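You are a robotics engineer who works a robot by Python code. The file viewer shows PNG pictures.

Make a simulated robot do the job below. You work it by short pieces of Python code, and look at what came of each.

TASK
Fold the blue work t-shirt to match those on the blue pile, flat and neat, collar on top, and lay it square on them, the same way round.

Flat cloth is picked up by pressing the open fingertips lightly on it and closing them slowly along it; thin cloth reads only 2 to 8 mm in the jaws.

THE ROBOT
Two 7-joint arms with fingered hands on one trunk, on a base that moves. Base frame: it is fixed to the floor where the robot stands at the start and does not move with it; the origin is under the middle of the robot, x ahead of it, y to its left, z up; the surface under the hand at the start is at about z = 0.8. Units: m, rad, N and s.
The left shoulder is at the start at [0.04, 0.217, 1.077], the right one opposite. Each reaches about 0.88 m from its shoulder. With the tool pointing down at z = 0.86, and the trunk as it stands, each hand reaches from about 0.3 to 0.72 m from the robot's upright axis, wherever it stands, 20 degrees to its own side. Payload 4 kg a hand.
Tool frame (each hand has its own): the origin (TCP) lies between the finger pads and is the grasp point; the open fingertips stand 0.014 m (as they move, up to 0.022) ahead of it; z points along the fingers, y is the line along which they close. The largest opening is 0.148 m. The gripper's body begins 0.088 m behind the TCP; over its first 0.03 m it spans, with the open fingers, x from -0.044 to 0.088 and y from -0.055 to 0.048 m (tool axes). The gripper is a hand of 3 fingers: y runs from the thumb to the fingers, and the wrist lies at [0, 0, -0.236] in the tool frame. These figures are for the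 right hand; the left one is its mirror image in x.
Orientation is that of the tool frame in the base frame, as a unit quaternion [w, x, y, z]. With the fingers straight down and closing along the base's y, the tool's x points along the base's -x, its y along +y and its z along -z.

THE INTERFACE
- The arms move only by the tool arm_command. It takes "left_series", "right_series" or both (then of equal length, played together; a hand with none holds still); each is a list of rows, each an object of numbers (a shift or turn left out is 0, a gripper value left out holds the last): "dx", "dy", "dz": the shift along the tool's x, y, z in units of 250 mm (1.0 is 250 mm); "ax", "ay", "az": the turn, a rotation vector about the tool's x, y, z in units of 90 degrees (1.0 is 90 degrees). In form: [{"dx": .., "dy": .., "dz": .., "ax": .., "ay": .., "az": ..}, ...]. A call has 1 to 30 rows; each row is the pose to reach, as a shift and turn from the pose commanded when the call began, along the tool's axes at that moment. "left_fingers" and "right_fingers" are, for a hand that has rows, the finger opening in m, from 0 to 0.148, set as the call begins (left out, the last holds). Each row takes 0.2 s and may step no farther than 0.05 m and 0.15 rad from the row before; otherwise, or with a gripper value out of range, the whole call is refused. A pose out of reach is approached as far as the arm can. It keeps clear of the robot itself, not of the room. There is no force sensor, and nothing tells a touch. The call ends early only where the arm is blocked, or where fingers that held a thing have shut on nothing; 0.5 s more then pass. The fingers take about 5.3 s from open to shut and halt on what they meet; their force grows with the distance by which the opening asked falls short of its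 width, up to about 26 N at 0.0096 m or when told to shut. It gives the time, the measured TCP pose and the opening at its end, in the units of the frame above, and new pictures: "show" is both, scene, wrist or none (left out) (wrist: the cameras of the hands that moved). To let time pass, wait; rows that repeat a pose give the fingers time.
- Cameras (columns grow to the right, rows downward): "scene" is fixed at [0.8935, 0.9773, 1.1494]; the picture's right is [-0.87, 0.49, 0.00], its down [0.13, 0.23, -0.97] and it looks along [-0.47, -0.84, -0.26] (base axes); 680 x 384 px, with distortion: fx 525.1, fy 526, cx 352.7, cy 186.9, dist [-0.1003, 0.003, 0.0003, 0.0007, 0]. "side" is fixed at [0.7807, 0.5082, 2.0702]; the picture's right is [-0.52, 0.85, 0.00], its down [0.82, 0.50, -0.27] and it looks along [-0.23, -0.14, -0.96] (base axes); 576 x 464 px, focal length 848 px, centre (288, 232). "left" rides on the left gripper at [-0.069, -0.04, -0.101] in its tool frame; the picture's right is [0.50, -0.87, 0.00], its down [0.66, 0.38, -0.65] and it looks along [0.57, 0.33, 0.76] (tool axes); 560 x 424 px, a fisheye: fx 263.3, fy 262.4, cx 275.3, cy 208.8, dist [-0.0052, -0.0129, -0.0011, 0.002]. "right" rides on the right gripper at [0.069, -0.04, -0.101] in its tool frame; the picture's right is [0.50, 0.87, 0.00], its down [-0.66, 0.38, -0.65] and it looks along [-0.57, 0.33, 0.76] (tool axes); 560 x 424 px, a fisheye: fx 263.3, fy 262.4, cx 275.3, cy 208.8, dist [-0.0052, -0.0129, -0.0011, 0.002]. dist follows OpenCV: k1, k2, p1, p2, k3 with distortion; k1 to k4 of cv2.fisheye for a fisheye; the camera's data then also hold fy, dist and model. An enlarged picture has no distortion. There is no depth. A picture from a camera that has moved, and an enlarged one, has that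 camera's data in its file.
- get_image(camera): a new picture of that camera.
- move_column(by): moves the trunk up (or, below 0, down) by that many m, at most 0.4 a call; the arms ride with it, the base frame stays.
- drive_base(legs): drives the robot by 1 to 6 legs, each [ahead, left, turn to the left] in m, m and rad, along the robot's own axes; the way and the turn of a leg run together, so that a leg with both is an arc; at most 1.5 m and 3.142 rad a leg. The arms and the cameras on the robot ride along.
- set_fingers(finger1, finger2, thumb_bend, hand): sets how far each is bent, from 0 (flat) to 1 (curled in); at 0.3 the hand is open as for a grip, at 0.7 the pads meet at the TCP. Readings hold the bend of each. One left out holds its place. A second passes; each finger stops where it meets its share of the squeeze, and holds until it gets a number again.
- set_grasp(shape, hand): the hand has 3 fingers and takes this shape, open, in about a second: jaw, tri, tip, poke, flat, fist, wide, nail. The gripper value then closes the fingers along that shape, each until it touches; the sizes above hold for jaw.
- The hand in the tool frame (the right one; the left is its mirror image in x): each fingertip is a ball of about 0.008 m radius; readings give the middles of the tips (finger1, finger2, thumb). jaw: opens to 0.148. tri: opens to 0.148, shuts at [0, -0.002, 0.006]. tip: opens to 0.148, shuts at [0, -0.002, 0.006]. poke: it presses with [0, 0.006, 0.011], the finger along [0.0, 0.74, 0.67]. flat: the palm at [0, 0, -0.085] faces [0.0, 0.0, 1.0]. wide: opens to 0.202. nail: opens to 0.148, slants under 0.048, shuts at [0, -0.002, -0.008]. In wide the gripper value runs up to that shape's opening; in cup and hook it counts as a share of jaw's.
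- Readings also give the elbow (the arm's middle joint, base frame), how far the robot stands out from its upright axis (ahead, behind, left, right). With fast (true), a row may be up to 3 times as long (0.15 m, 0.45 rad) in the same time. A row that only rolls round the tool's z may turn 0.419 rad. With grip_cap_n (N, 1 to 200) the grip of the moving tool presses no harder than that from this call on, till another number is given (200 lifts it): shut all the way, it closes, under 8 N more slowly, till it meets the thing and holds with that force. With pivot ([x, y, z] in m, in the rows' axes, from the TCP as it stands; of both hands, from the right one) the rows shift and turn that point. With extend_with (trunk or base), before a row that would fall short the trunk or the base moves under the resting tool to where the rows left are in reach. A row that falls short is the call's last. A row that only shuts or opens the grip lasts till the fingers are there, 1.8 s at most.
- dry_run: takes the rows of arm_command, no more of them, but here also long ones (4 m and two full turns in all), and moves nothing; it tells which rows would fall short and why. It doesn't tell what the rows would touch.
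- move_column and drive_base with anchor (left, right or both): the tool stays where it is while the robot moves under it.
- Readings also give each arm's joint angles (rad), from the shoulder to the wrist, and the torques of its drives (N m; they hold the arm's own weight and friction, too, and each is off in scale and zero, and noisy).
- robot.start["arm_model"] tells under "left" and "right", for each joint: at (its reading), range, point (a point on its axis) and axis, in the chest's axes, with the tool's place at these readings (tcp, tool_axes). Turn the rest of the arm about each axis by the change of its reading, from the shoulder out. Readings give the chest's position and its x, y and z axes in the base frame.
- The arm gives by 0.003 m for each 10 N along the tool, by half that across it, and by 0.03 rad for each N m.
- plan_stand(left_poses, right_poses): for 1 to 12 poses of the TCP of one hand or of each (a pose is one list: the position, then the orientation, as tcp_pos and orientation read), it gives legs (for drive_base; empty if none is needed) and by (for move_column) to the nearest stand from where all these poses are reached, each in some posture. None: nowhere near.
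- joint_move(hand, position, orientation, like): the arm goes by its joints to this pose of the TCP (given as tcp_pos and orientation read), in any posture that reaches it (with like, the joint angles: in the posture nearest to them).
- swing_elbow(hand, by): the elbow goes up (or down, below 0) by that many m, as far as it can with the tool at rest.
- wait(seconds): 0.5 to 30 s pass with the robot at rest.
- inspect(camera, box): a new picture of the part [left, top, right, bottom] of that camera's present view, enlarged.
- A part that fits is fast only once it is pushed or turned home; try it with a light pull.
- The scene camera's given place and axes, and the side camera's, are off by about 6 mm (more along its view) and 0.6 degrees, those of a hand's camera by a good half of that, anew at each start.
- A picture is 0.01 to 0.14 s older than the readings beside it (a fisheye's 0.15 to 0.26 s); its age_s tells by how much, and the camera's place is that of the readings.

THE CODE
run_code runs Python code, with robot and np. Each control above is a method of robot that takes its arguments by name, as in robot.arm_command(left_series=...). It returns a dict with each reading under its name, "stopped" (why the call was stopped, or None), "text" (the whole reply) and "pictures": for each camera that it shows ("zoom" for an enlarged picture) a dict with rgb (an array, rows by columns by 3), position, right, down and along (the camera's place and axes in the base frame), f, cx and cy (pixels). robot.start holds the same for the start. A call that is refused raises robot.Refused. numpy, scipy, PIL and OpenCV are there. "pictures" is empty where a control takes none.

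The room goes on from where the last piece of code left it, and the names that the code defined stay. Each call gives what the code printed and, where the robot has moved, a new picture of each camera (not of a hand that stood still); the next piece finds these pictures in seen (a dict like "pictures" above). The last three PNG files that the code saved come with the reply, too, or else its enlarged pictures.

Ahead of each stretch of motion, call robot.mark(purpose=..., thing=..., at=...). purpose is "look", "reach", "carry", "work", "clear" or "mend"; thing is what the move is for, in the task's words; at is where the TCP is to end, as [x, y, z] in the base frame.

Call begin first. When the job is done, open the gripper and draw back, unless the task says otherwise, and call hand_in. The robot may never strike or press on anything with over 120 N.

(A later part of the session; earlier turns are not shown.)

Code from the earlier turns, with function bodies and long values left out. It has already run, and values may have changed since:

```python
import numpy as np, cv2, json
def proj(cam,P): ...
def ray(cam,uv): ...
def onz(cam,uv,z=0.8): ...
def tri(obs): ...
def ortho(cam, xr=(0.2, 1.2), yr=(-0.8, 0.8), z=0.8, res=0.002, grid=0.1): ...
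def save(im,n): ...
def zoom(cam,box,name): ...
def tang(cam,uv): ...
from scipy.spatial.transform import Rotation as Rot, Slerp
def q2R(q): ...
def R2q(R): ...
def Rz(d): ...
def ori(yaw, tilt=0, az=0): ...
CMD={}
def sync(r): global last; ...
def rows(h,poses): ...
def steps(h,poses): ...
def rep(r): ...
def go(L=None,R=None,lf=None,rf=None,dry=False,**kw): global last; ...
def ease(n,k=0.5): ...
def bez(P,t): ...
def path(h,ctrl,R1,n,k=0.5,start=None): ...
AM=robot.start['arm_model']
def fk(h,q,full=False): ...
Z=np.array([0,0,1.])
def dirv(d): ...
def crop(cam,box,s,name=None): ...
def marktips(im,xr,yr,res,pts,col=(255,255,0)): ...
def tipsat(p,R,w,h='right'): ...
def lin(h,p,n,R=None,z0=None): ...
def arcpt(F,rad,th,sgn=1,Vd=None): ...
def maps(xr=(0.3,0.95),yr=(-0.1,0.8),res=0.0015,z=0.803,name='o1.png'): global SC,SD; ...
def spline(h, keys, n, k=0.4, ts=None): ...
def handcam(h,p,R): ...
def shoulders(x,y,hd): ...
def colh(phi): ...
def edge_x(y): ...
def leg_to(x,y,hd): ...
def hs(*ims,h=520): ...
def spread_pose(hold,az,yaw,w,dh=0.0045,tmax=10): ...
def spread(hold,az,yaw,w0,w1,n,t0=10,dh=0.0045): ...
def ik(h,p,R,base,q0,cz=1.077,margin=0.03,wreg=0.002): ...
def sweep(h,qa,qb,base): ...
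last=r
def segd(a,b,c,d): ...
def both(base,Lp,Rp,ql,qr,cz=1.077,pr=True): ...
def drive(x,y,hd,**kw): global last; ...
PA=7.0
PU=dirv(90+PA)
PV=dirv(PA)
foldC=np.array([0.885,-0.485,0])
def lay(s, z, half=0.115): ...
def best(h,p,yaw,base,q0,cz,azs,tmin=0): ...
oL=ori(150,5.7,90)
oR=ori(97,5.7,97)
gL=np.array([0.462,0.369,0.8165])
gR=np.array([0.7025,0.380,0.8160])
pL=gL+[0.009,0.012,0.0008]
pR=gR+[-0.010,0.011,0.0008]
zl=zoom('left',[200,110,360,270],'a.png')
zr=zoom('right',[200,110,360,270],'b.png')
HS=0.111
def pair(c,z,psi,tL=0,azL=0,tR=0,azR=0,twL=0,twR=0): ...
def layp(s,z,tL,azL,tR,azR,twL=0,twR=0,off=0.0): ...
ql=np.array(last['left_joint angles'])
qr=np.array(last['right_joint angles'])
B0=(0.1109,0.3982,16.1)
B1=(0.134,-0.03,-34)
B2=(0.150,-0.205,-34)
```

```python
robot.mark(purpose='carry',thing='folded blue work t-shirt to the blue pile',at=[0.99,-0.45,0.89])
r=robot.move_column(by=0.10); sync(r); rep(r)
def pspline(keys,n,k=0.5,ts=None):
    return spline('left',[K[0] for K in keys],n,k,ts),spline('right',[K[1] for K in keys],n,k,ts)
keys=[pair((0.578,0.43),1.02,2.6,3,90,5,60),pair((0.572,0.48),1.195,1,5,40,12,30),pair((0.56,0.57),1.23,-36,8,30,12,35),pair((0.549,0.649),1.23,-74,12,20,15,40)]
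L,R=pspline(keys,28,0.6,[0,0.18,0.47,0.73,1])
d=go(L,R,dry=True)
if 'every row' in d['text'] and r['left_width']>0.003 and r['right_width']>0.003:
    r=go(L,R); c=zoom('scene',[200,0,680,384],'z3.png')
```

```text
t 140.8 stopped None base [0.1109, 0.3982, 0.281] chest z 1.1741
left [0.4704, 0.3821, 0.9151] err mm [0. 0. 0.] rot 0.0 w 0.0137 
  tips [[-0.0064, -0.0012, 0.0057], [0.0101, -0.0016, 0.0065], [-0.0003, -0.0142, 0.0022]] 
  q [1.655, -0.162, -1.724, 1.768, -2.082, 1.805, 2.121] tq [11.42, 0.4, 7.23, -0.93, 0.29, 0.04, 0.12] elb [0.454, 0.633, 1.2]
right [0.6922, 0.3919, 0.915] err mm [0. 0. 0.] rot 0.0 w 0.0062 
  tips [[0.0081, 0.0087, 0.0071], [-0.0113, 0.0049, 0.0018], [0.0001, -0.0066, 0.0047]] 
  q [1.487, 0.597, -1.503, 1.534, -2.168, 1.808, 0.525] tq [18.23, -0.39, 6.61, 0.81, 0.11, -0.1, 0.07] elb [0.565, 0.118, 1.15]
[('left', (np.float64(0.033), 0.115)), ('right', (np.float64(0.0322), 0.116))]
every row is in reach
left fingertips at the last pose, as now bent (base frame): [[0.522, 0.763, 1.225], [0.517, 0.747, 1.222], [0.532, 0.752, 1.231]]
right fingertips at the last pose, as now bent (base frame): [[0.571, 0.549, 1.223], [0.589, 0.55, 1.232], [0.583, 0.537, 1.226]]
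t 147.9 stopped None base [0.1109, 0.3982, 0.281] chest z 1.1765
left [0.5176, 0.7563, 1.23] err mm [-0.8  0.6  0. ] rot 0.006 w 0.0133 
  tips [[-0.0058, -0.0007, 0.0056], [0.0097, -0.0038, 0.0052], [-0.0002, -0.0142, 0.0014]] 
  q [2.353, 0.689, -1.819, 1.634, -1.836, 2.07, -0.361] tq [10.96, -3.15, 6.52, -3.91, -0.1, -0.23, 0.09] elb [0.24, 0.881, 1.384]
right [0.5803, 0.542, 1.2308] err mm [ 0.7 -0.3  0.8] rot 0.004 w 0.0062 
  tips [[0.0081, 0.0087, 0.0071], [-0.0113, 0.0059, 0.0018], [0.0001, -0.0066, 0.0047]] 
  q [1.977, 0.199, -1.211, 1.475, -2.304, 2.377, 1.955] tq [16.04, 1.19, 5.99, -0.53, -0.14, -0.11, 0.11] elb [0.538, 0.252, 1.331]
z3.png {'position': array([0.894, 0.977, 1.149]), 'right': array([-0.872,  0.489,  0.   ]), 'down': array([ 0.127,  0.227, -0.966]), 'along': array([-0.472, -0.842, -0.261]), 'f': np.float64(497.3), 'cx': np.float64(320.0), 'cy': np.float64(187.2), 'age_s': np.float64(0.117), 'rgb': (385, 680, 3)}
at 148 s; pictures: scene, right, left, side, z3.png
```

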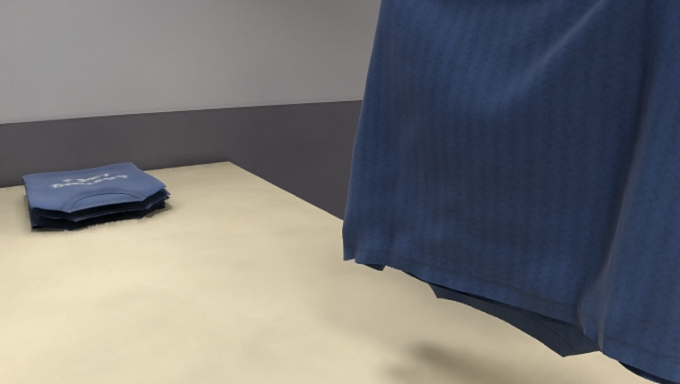

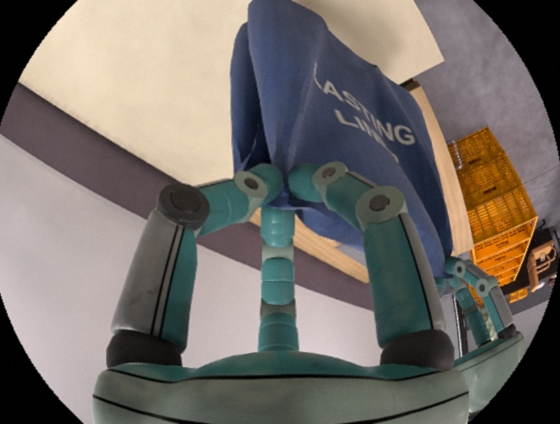

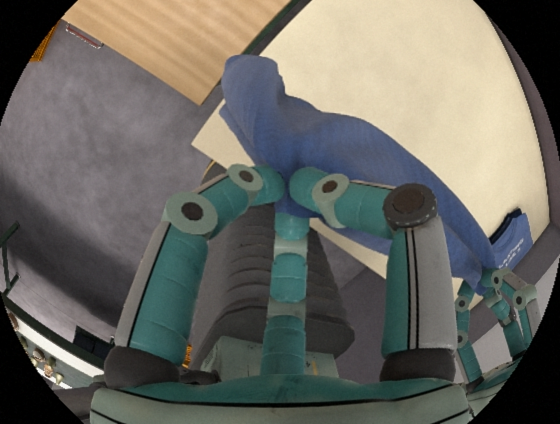

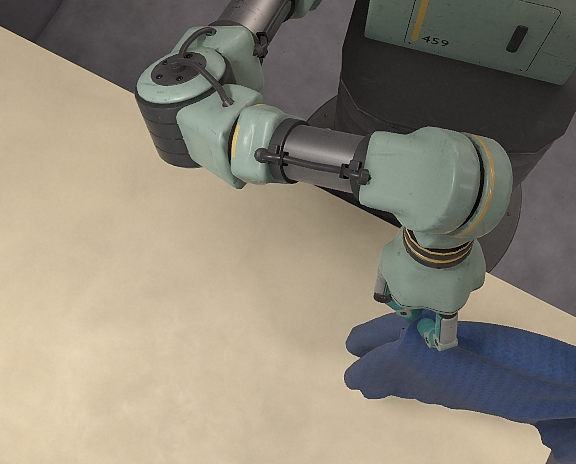

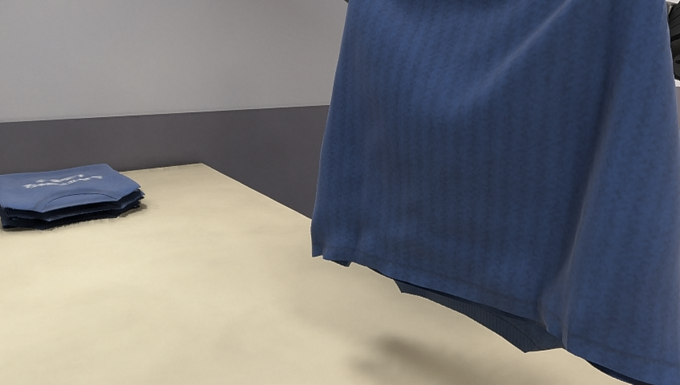

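```python
def onplane(cam,uv,p0,n):
    d=ray(cam,uv); return cam['position']+d*((p0-cam['position'])@n)/(d@n)
def hang(cam,pts):
    a,b=np.array(last['left_tcp_pos']),np.array(last['right_tcp_pos']); e=(b-a);e[2]=0;e/=np.linalg.norm(e); n=np.cross(e,Z); m=(a+b)/2
    for k,uv in pts.items():
        P=onplane(cam,uv,m,n); print(k,'along (toward R)',round((P-m)@e,3),'drop',round(m[2]-P[2],3))
def planeview(cam,w=0.22,h=0.42,res=0.001,off=0):
    a,b=np.array(last['left_tcp_pos']),np.array(last['right_tcp_pos']); e=(b-a);e[2]=0;e/=np.linalg.norm(e); n=np.cross(e,Z); m=(a+b)/2+n*off
    A,Bz=np.meshgrid(np.arange(-w,w,res),np.arange(-0.04,h,res)); P=m+A[...,None]*e-Bz[...,None]*Z
    uv=proj(cam,P).astype(np.float32); im=cv2.remap(np.ascontiguousarray(cam['rgb']),uv[...,0],uv[...,1],cv2.INTER_LINEAR)
    for x in(-0.135,0,0.135): cv2.line(im,(int((x+w)/res),0),(int((x+w)/res),im.shape[0]),(255,80,80),1)
    for y in(0,0.3,0.35): cv2.line(im,(0,int((y+0.04)/res)),(im.shape[1],int((y+0.04)/res)),(255,80,80),1)
    return im
hang(seen['scene'],{'hem R':(343,260),'collar R':(437,297),'collar L':(563,357)})
save(np.hstack([planeview(seen['scene']),planeview(seen['right'])]),'o1.png')
```

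```text
hem R along (toward R) 0.213 drop 0.338
collar R along (toward R) 0.071 drop 0.338
collar L along (toward R) -0.07 drop 0.349
at 148 s; pictures: o1.png
```

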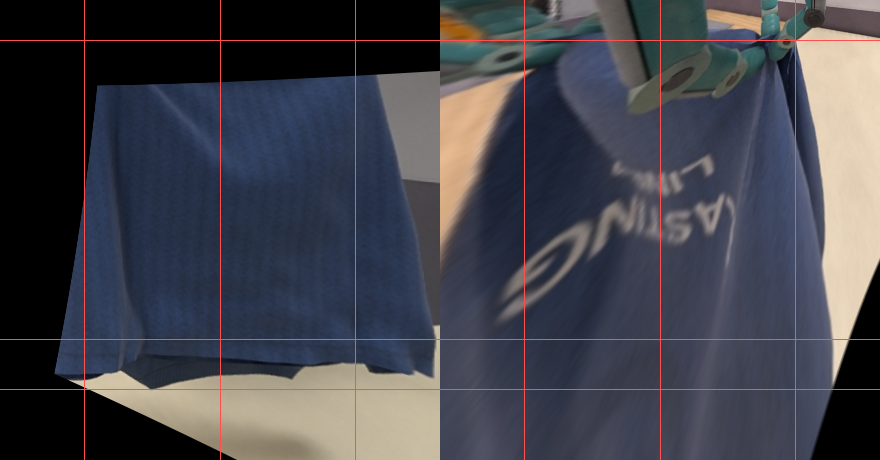

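```python
SA=dict(seen)
za=zoom('side',[330,295,576,464],'a.png'); zb=zoom('right',[210,0,470,290],'b.png'); zc=zoom('left',[200,40,520,300],'c.png'); zd=zoom('scene',[320,200,680,384],'d.png')
save(hs(zb['rgb'],zc['rgb'],h=700),'z1.png'); save(hs(za['rgb'],zd['rgb'],h=480),'z2.png')
m=(np.array(last['left_tcp_pos'])+last['right_tcp_pos'])/2; e=dirv(-74); n=dirv(16)
def loc(P): return np.round([(P-m)@e,(P-m)@n,m[2]-P[2]],3)
for uv in[(344,378),(346,343)]:
    P,er=tri([(SA['side'],uv),(SA['scene'],(343,260))]); print(uv,loc(P),er,loc(onz(SA['side'],uv,0.91)))
P,er=tri([(SA['side'],(346,343)),(SA['scene'],(383,269))]); print(loc(P),er)
```

```text
a.png {'position': array([0.781, 0.508, 2.07 ]), 'right': array([-0.521,  0.854,  0.   ]), 'down': array([ 0.821,  0.501, -0.274]), 'along': array([-0.234, -0.143, -0.962]), 'f': np.float64(1984.4), 'cx': np.float64(-98.3), 'cy': np.float64(-79.2), 'age_s': np.float64(0.107), 'rgb': (464, 576, 3)}
b.png {'position': array([0.512, 0.465, 1.308]), 'right': array([-0.768,  0.639, -0.044]), 'down': array([0.336, 0.46 , 0.822]), 'along': array([ 0.546,  0.616, -0.568]), 'f': np.float64(296.4), 'cx': np.float64(124.8), 'cy': np.float64(439.9), 'age_s': np.float64(0.207), 'rgb': (560, 560, 3)}
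c.png {'position': array([0.554, 0.804, 1.343]), 'right': array([ 0.679, -0.729,  0.087]), 'down': array([-0.662, -0.557,  0.502]), 'along': array([-0.317, -0.398, -0.861]), 'f': np.float64(207.2), 'cx': np.float64(115.5), 'cy': np.float64(444.2), 'age_s': np.float64(0.177), 'rgb': (560, 560, 3)}
d.png {'position': array([0.894, 0.977, 1.149]), 'right': array([-0.872,  0.489,  0.   ]), 'down': array([ 0.127,  0.227, -0.966]), 'along': array([-0.472, -0.842, -0.261]), 'f': np.float64(939.1), 'cx': np.float64(59.3), 'cy': np.float64(0.1), 'age_s': np.float64(0.133), 'rgb': (385, 680, 3)}
(344, 378) [0.162 0.047 0.308] [array([-1.8,  1.2]), array([ 2.6, -0.3])] [0.159 0.044 0.32 ]
(346, 343) [0.18  0.01  0.322] [array([-10.4,   7.2]), array([14.6, -2.3])] [ 0.168 -0.003  0.32 ]
[ 0.164 -0.01   0.339] [array([ 3.3, -2. ]), array([-4.5,  0.6])]
at 148 s; pictures: d.png, z1.png, z2.png
```

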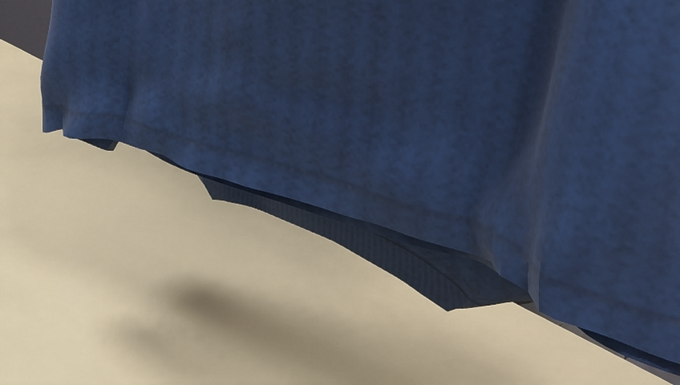

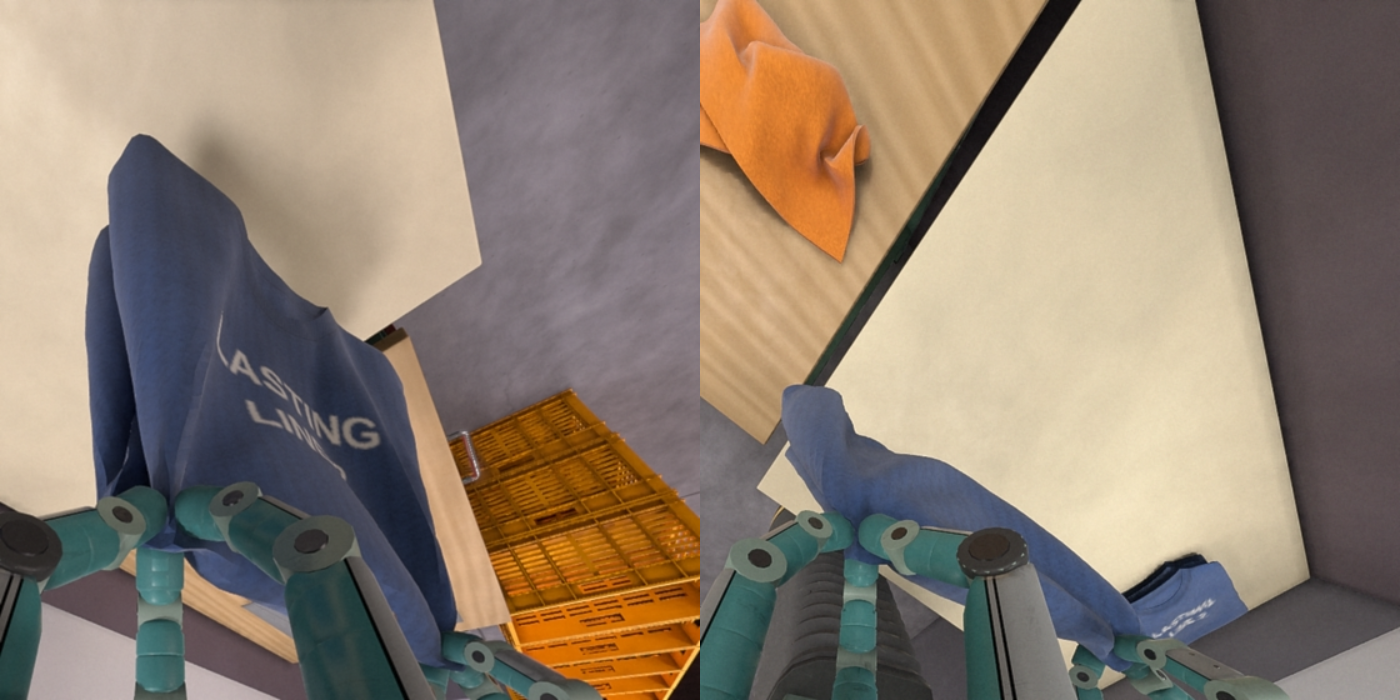

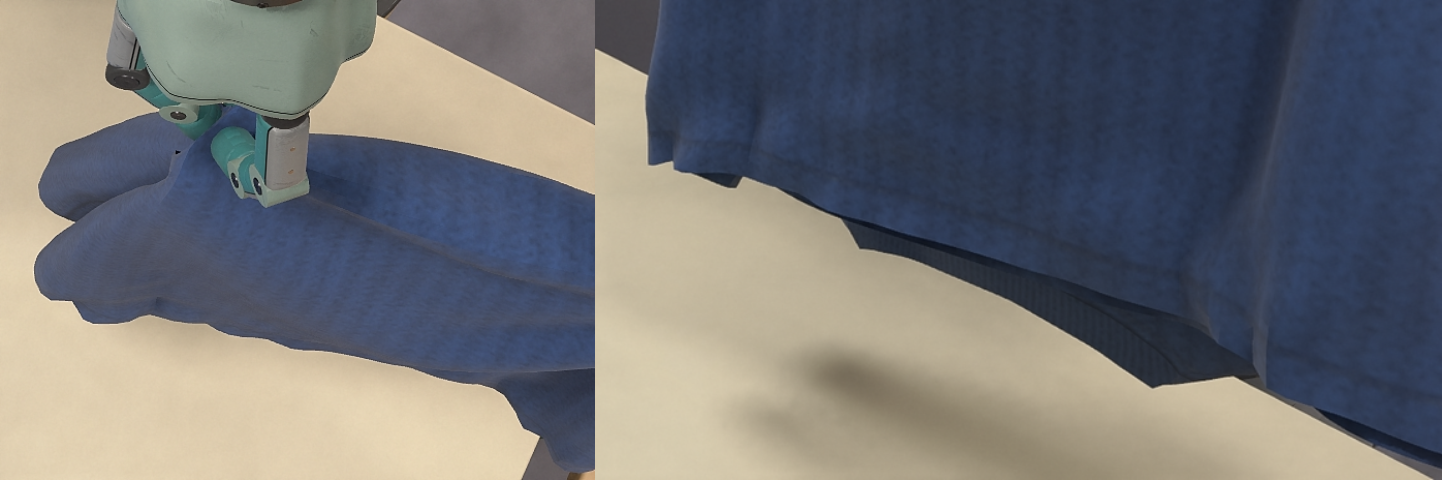

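```python
def vpair(c,z,psi,hs,vL,vR=None,pitch=0,twL=0,twR=0):
    # vL,vR: lean of the fingers toward the other hand; pitch: lean toward the hem side (psi+90)
    vR=vL if vR is None else vR
    c=np.array([c[0],c[1],z]); d=dirv(psi)*hs; D=psi-2.6; P=ori(0,pitch,psi+90)@ori(0).T
    return (c-d,P@ori(150+D+twL,vL,psi)),(c+d,P@ori(97+D+twR,vR,psi+180))
K=vpair((0.545,0.545),1.225,-80,0.08,36)
L=path('left',[K[0][0]],K[0][1],12,0.8); R=path('right',[K[1][0]],K[1][1],12,0.8)
d=go(L,R,dry=True)
def look_hang():
    global SC,SD
    SC=robot.get_image(camera='scene')['pictures']['scene']; SD=robot.get_image(camera='side')['pictures']['side']
    save(np.hstack([planeview(SC,off=0.0),cv2.resize(ortho(SD,(0.35,0.81),(0.32,0.78),0.91,0.001,0.05),(460,460))]),'o1.png')
if 'every row' in d['text']:
    robot.mark(purpose='mend',thing='side folds of the blue work t-shirt, which flared while it hung',at=[float(x) for x in K[0][0]])
    r=go(L,R); look_hang()
```

```text
[('left', (np.float64(0.0153), 0.08)), ('right', (np.float64(0.0091), 0.066))]
every row is in reach
left fingertips at the last pose, as now bent (base frame): [[0.534, 0.625, 1.218], [0.529, 0.612, 1.226], [0.543, 0.619, 1.228]]
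right fingertips at the last pose, as now bent (base frame): [[0.549, 0.475, 1.225], [0.569, 0.474, 1.228], [0.56, 0.464, 1.218]]
t 152.0 stopped None base [0.1109, 0.3982, 0.281] chest z 1.1754
left [0.5306, 0.6235, 1.2256] err mm [-0.5 -0.3  0.6] rot 0.005 w 0.0129 
  tips [[-0.0059, 0.0004, 0.0058], [0.0099, -0.0032, 0.0065], [-0.0002, -0.0142, 0.0014]] 
  q [1.991, 0.7, -1.426, 1.585, -1.379, 1.768, -0.182] tq [12.13, -1.46, 6.8, -2.81, 0.46, -0.16, -0.05] elb [0.289, 0.898, 1.302]
right [0.5593, 0.4648, 1.2259] err mm [ 0.4 -1.4  0.9] rot 0.006 w 0.0059 
  tips [[0.0068, 0.0092, 0.0065], [-0.0113, 0.0059, 0.0018], [0.0001, -0.0066, 0.0047]] 
  q [1.574, 0.473, -0.668, 1.77, -2.128, 2.293, 2.194] tq [16.41, -1.08, 4.87, 0.11, 0.01, -0.35, 0.07] elb [0.571, 0.152, 1.201]
at 152 s; pictures: scene, right, left, side, o1.png
```

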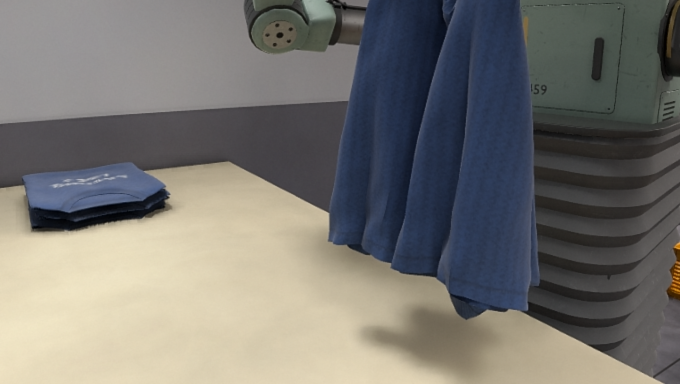

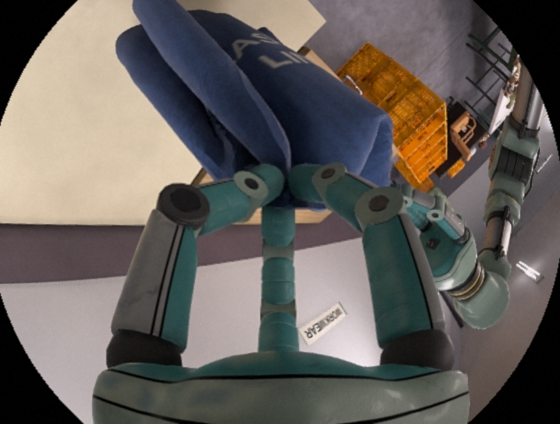

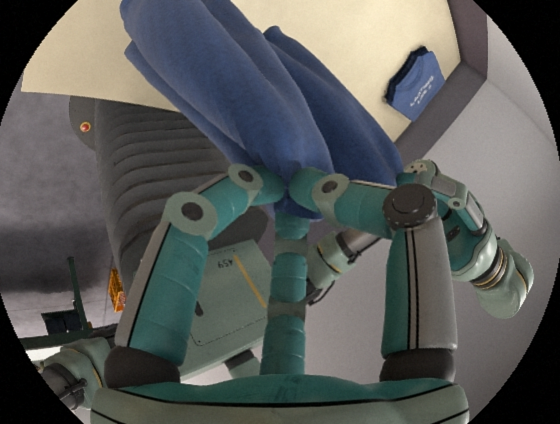

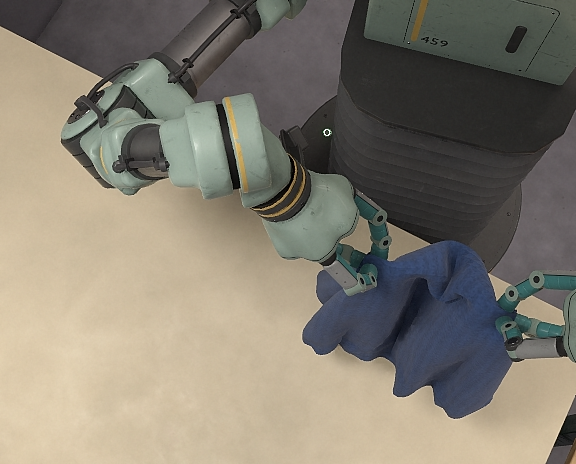

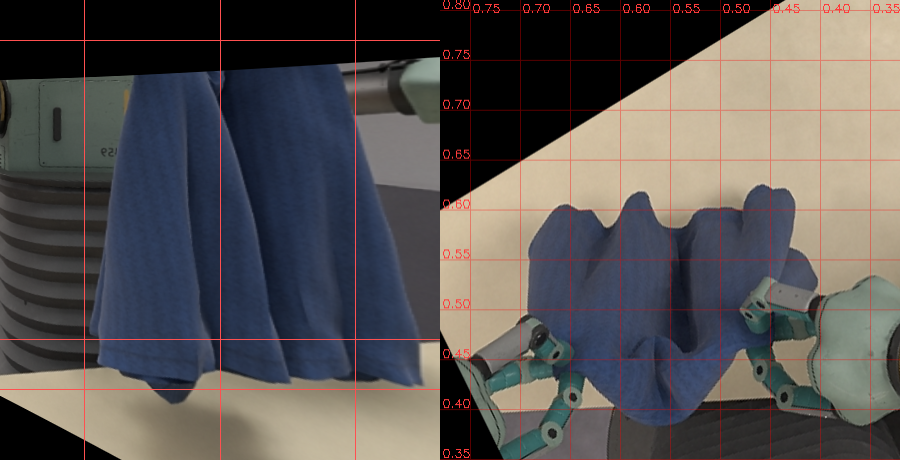

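```python
K=vpair((0.555,0.52),1.225,-80,0.117,36)
L=path('left',[K[0][0]],K[0][1],8,0.8); R=path('right',[K[1][0]],K[1][1],8,0.8)
d=go(L,R,dry=True)
if 'every row' in d['text']:
    r=go(L,R); look_hang()
```

```text
[('left', (np.float64(0.0021), 0.0)), ('right', (np.float64(0.0109), 0.0))]
every row is in reach
left fingertips at the last pose, as now bent (base frame): [[0.537, 0.637, 1.218], [0.533, 0.623, 1.226], [0.547, 0.631, 1.228]]
right fingertips at the last pose, as now bent (base frame): [[0.566, 0.414, 1.225], [0.585, 0.413, 1.228], [0.577, 0.402, 1.218]]
t 154.7 stopped None base [0.1109, 0.3982, 0.281] chest z 1.1754
left [0.5339, 0.6351, 1.2249] err mm [-0.8 -0.1 -0.1] rot 0.005 w 0.0129 
  tips [[-0.0059, 0.0004, 0.0058], [0.0099, -0.0032, 0.0065], [-0.0002, -0.0142, 0.0014]] 
  q [1.991, 0.71, -1.436, 1.555, -1.386, 1.792, -0.229] tq [12.33, -1.14, 7.22, -2.63, 0.4, -0.17, 0.0] elb [0.287, 0.901, 1.301]
right [0.5762, 0.4042, 1.2253] err mm [ 0.9 -0.6  0.3] rot 0.007 w 0.0059 
  tips [[0.0068, 0.0092, 0.0065], [-0.0113, 0.0059, 0.0018], [0.0001, -0.0066, 0.0047]] 
  q [1.567, 0.627, -0.66, 1.763, -2.056, 2.321, 2.065] tq [15.82, 0.07, 4.81, -0.03, 0.18, -0.08, 0.06] elb [0.559, 0.097, 1.199]
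at 155 s; pictures: scene, right, left, side, o1.png
```

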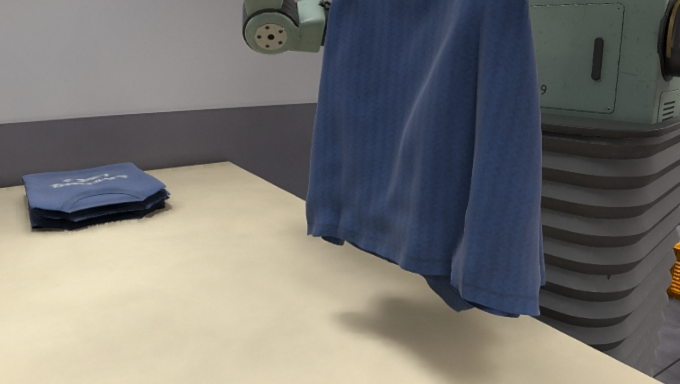

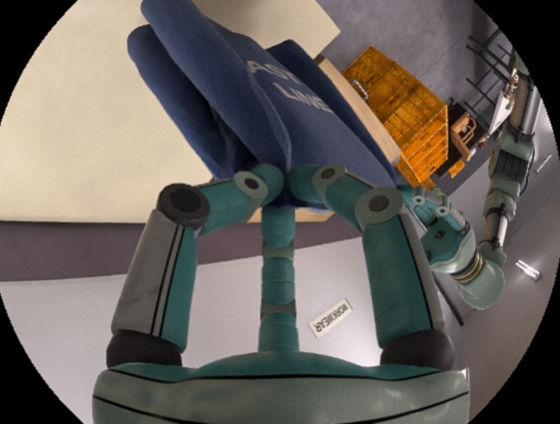

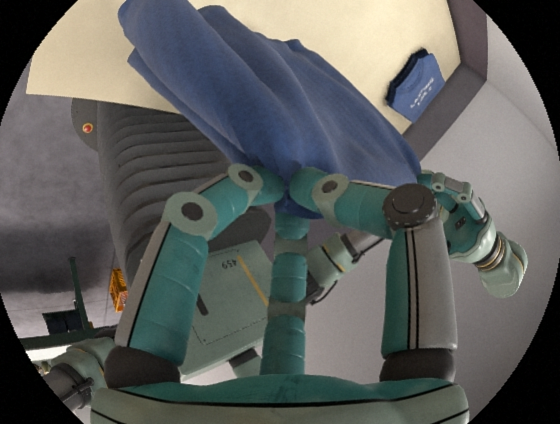

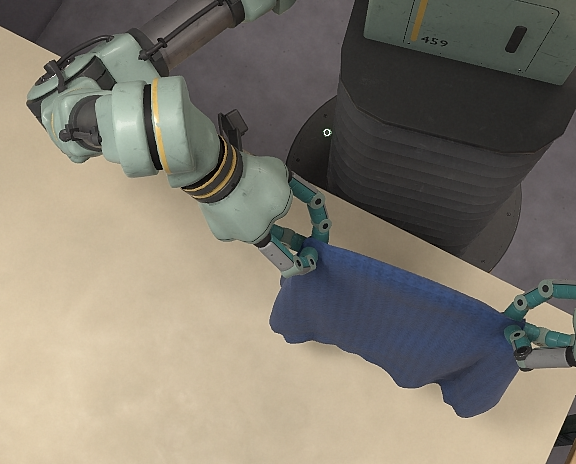

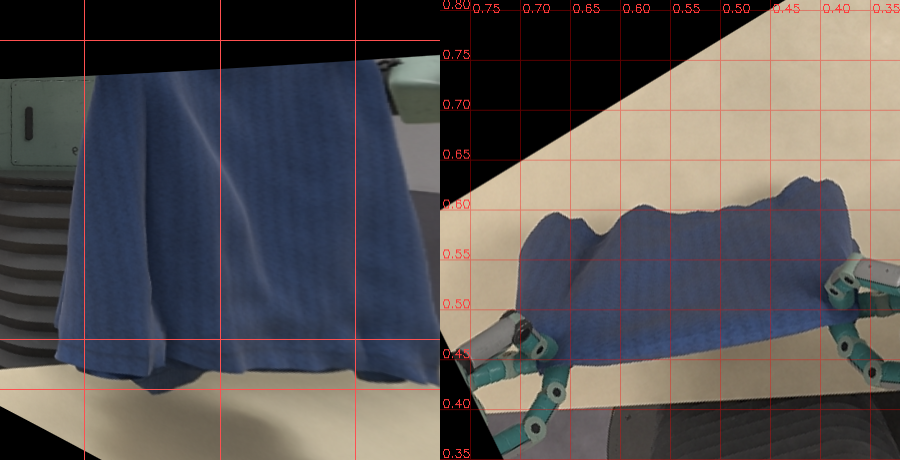

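```python
def gp(c,z,psi,hs,tL,azL,tR,azR,twL=0,twR=0):
    c=np.array([c[0],c[1],z]); d=dirv(psi)*hs; D=psi-2.6
    return (c-d,ori(150+D+twL,tL,azL)),(c+d,ori(97+D+twR,tR,azR))
BA=(0.128,0.285,-18)
keysA=[gp((0.60,0.05),1.215,-152,0.115,18,-55,12,20,0,4),gp((0.617,-0.005),1.17,-177,0.115,34,-50,10,-10,0,14),gp((0.613,0.07),1.095,-177,0.115,24,-50,6,-30,0,14),gp((0.606,0.21),0.97,-177,0.115,12,-70,8,-80,0,16),gp((0.60,0.33),0.868,-177,0.115,14,-87,14,-87,0,18),gp((0.597,0.385),0.835,-177,0.115,18,-87,18,-87,0,20)]
a,b=np.array(last['left_joint angles']),np.array(last['right_joint angles'])
for K in keysA:
    a[3]=max(a[3],0.8); a,b=both(BA,K[0],K[1],a,b,1.176)
```

```text
L 0.0 0.0 [ 2.13  0.14 -1.75  1.01 -1.68  1.79 -1.02] R 0.0 0.0 [ 1.87  0.62 -1.07  1.79 -2.34  2.62  2.42] gap 0.23 elbR [ 0.32 -0.2   1.28]
L 0.0 0.0 [ 1.98  0.03 -1.69  1.02 -1.82  1.37 -1.14] R 0.0 0.0 [ 1.8   0.61 -1.11  1.88 -2.47  2.67  2.66] gap 0.206 elbR [ 0.33 -0.2   1.26]
L 0.0 0.0 [ 1.92  0.19 -1.76  1.23 -1.8   1.42 -1.14] R 0.0 0.0 [ 1.63  0.43 -1.11  1.99 -2.56  2.69  2.89] gap 0.201 elbR [ 0.38 -0.16  1.21]
L 0.0 0.0 [ 1.79  0.48 -1.86  1.47 -1.77  1.42 -1.23] R 0.013 0.06 [ 1.41  0.04 -1.28  1.85 -2.83  2.74  2.97] gap 0.194 elbR [ 0.45 -0.03  1.13]
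L 0.0 0.0 [ 1.61  0.78 -1.9   1.6  -1.78  1.23 -1.34] R 0.028 0.15 [ 1.29 -0.37 -1.52  1.33 -2.83  2.54  2.97] gap 0.155 elbR [0.45 0.12 1.09]
L 0.0 0.0 [ 1.52  0.93 -1.89  1.62 -1.74  1.11 -1.46] R 0.05 0.19 [ 1.21 -0.37 -1.54  1.33 -2.83  2.45  2.97] gap 0.187 elbR [0.44 0.13 1.06]
at 155 s; pictures: none, as the robot has not moved
```

```python
SC=robot.get_image(camera='scene')['pictures']['scene']; SD=robot.get_image(camera='side')['pictures']['side']
from PIL import Image
Image.fromarray(SC['rgb']).resize((1360,768)).save('s1.png')
Image.fromarray(SD['rgb']).resize((1152,928)).save('s2.png')
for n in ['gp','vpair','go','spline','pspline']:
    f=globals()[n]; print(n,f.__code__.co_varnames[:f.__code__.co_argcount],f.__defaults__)
print(AM['right']['range'] if isinstance(AM['right'],dict) else None)
print(AM['left']['range'])
```

```text
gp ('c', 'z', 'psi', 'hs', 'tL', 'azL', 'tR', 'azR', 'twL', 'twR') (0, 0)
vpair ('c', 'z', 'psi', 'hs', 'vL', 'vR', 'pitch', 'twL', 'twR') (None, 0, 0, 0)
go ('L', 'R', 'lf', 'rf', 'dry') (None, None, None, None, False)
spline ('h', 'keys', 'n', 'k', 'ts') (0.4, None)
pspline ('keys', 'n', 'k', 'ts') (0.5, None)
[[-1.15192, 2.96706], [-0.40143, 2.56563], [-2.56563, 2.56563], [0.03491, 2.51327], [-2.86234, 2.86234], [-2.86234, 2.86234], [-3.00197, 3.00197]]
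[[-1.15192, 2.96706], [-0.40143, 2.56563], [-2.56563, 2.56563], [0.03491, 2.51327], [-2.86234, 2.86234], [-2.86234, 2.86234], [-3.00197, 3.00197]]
at 156 s; pictures: s1.png, s2.png
```

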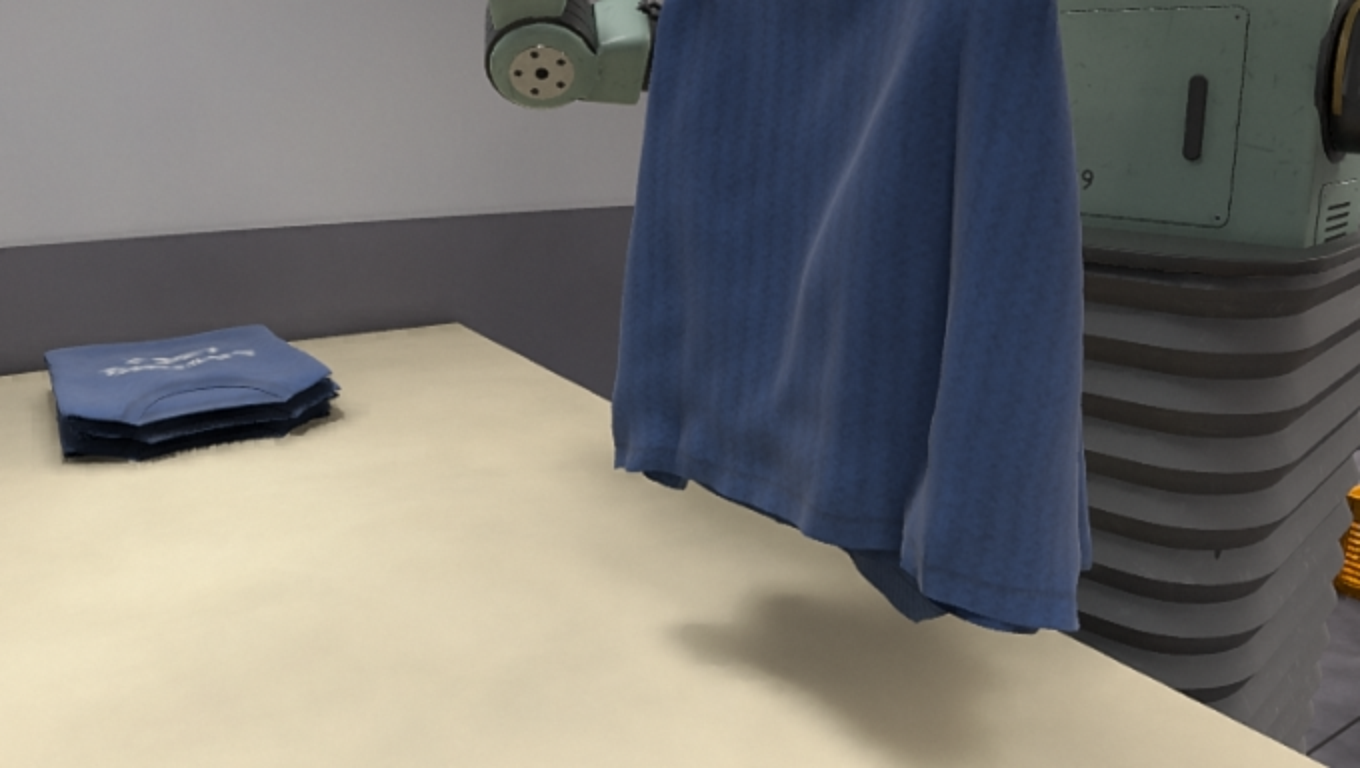

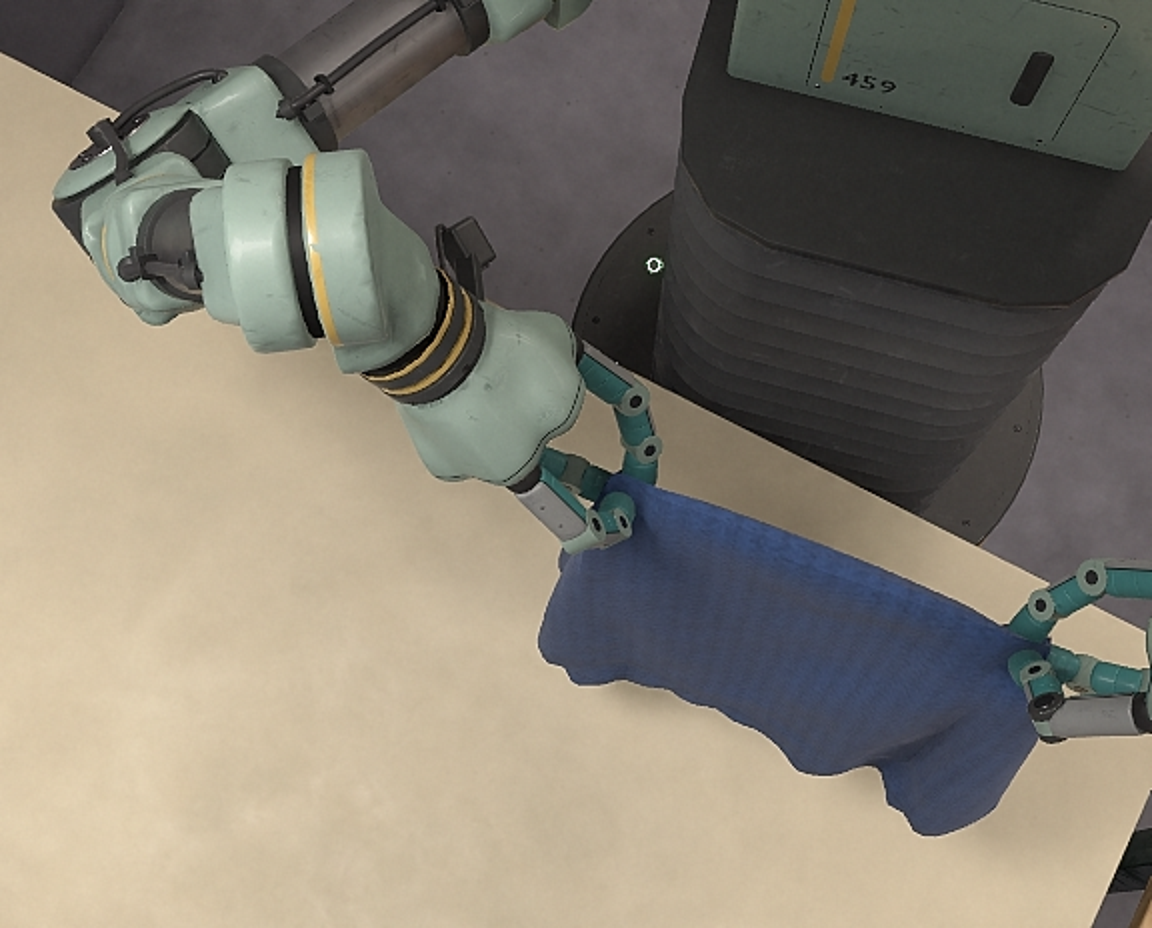

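```python
b0=list(last['robot x, y, heading']); print(b0)
qL0=np.array(last['left_joint angles']); qR0=np.array(last['right_joint angles'])
def ride(P,b0,b1):
    Rr=Rz(b1[2]-b0[2]); return (np.array([b1[0],b1[1],0])+Rr@(P[0]-np.array([b0[0],b0[1],0])),Rr@P[1])
b0d=(b0[0],b0[1],np.degrees(b0[2]))
def interp_keys(keys,m=3):
    out=[]
    for a,b in zip(keys[:-1],keys[1:]):
        for i in range(1,m+1):
            t=i/m; o=[]
            for h in(0,1):
                s=Slerp([0,1],Rot.from_matrix([a[h][1],b[h][1]])); o.append((a[h][0]*(1-t)+b[h][0]*t,s(t).as_matrix()))
            out.append(tuple(o))
    return out
def testpath(B,keys,ql,qr,cz,m=3):
    for i,K in enumerate(interp_keys(keys,m)):
        ql,qr=both(B,K[0],K[1],ql,qr,cz,pr=(i%m==m-1))
    return ql,qr
for B in [(0.128,0.36,-18),(0.135,0.36,-12),(0.125,0.40,-22)]:
    print('BASE',B)
    K0=(ride(CMD['left'],b0d,B),ride(CMD['right'],b0d,B)); print(K0[0][0].round(3),K0[1][0].round(3))
    keys=[K0,
      gp((0.60,0.13),1.21,-148,0.115,22,-70,14,20,0,12),
      gp((0.625,0.065),1.165,-174,0.115,32,-50,10,0,5,25),
      gp((0.62,0.13),1.09,-175,0.115,24,-50,8,0,5,28),
      gp((0.605,0.25),0.97,-175,0.115,12,-60,8,0,5,30),
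      gp((0.595,0.35),0.87,-175,0.115,10,-70,8,-20,5,30),
      gp((0.59,0.395),0.835,-175,0.115,12,-80,10,-40,5,30)]
    testpath(B,keys,qL0,qR0,1.176)
```

```text
[0.1109, 0.3982, 0.281]
BASE (0.128, 0.36, -18)
[0.612 0.319 1.225] [0.516 0.105 1.225]
L 0.0 0.0 [ 2.07  0.25 -1.65  1.14 -1.68  1.72 -0.88] R 0.0 0.0 [ 1.85  0.64 -1.06  1.82 -2.32  2.55  2.25] gap 0.23 elbR [ 0.32 -0.13  1.28]
L 0.0 0.0 [ 1.96  0.   -1.67  0.93 -1.82  1.43 -1.09] R 0.0 0.0 [ 1.79  0.64 -1.12  1.85 -2.42  2.59  2.42] gap 0.215 elbR [ 0.32 -0.14  1.26]
L 0.0 0.0 [ 1.89  0.15 -1.73  1.16 -1.83  1.44 -1.05] R 0.0 0.0 [ 1.6   0.51 -1.09  2.01 -2.5   2.56  2.64] gap 0.217 elbR [ 0.37 -0.11  1.2 ]
L 0.0 0.0 [ 1.77  0.4  -1.83  1.43 -1.83  1.44 -1.06] R 0.0 0.0 [ 1.34  0.23 -1.22  2.13 -2.75  2.5   2.95] gap 0.229 elbR [ 0.42 -0.02  1.1 ]
L 0.0 0.0 [ 1.62  0.63 -1.9   1.6  -1.91  1.29 -1.06] R 0.019 0.11 [ 1.2  -0.03 -1.4   1.85 -2.83  2.37  2.97] gap 0.214 elbR [0.43 0.08 1.05]
L 0.0 0.0 [ 1.55  0.76 -1.9   1.63 -1.89  1.2  -1.11] R 0.026 0.15 [ 1.18 -0.19 -1.51  1.63 -2.83  2.33  2.97] gap 0.198 elbR [0.44 0.14 1.05]
BASE (0.135, 0.36, -12)
[0.62  0.369 1.225] [0.548 0.147 1.225]
L 0.0 0.0 [ 2.06  0.11 -1.63  1.02 -1.65  1.72 -0.95] R 0.0 0.0 [ 1.86  0.77 -1.03  1.92 -2.31  2.61  2.29] gap 0.23 elbR [ 0.34 -0.14  1.27]
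L 0.0 0.0 [ 1.95 -0.16 -1.65  0.77 -1.77  1.43 -1.19] R 0.0 0.0 [ 1.79  0.78 -1.1   1.95 -2.41  2.64  2.46] gap 0.215 elbR [ 0.34 -0.15  1.25]
L 0.0 0.0 [ 1.89  0.   -1.72  1.04 -1.79  1.44 -1.12] R 0.0 0.0 [ 1.58  0.63 -1.04  2.12 -2.49  2.62  2.7 ] gap 0.217 elbR [ 0.39 -0.11  1.2 ]
L 0.0 0.0 [ 1.76  0.26 -1.82  1.33 -1.8   1.44 -1.12] R 0.0 0.0 [ 1.31  0.32 -1.17  2.23 -2.81  2.61  2.97] gap 0.229 elbR [ 0.45 -0.02  1.1 ]
L 0.0 0.0 [ 1.61  0.49 -1.89  1.52 -1.88  1.29 -1.1 ] R 0.027 0.15 [ 1.19  0.08 -1.36  1.92 -2.83  2.43  2.97] gap 0.202 elbR [0.46 0.07 1.05]
L 0.0 0.0 [ 1.54  0.61 -1.89  1.56 -1.87  1.21 -1.16] R 0.033 0.19 [ 1.18 -0.09 -1.47  1.69 -2.83  2.38  2.97] gap 0.184 elbR [0.47 0.13 1.04]
BASE (0.125, 0.4, -22)
[0.605 0.325 1.225] [0.495 0.119 1.225]
L 0.0 0.0 [ 2.07  0.23 -1.67  1.07 -1.69  1.73 -0.86] R 0.0 0.0 [ 1.86  0.63 -1.1   1.71 -2.32  2.51  2.11] gap 0.23 elbR [ 0.28 -0.1   1.28]
L 0.0 0.0 [ 1.95 -0.04 -1.7   0.79 -1.81  1.44 -1.12] R 0.0 0.0 [ 1.79  0.63 -1.16  1.73 -2.42  2.54  2.29] gap 0.215 elbR [ 0.29 -0.11  1.26]
L 0.0 0.0 [ 1.89  0.13 -1.75  1.08 -1.83  1.45 -1.05] R 0.0 0.0 [ 1.6   0.52 -1.11  1.92 -2.49  2.51  2.51] gap 0.217 elbR [ 0.33 -0.08  1.2 ]
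L 0.0 0.0 [ 1.77  0.39 -1.84  1.39 -1.83  1.44 -1.03] R 0.0 0.0 [ 1.34  0.27 -1.21  2.09 -2.72  2.46  2.84] gap 0.229 elbR [ 0.38 -0.01  1.11]
L 0.0 0.0 [ 1.62  0.63 -1.9   1.59 -1.92  1.29 -0.99] R 0.011 0.06 [ 1.2   0.02 -1.42  1.91 -2.83  2.33  2.97] gap 0.23 elbR [0.41 0.08 1.05]
L 0.0 0.0 [ 1.55  0.76 -1.9   1.64 -1.91  1.2  -1.03] R 0.02 0.11 [ 1.19 -0.14 -1.52  1.72 -2.83  2.3   2.97] gap 0.214 elbR [0.42 0.14 1.04]
at 156 s; pictures: none, as the robot has not moved
```

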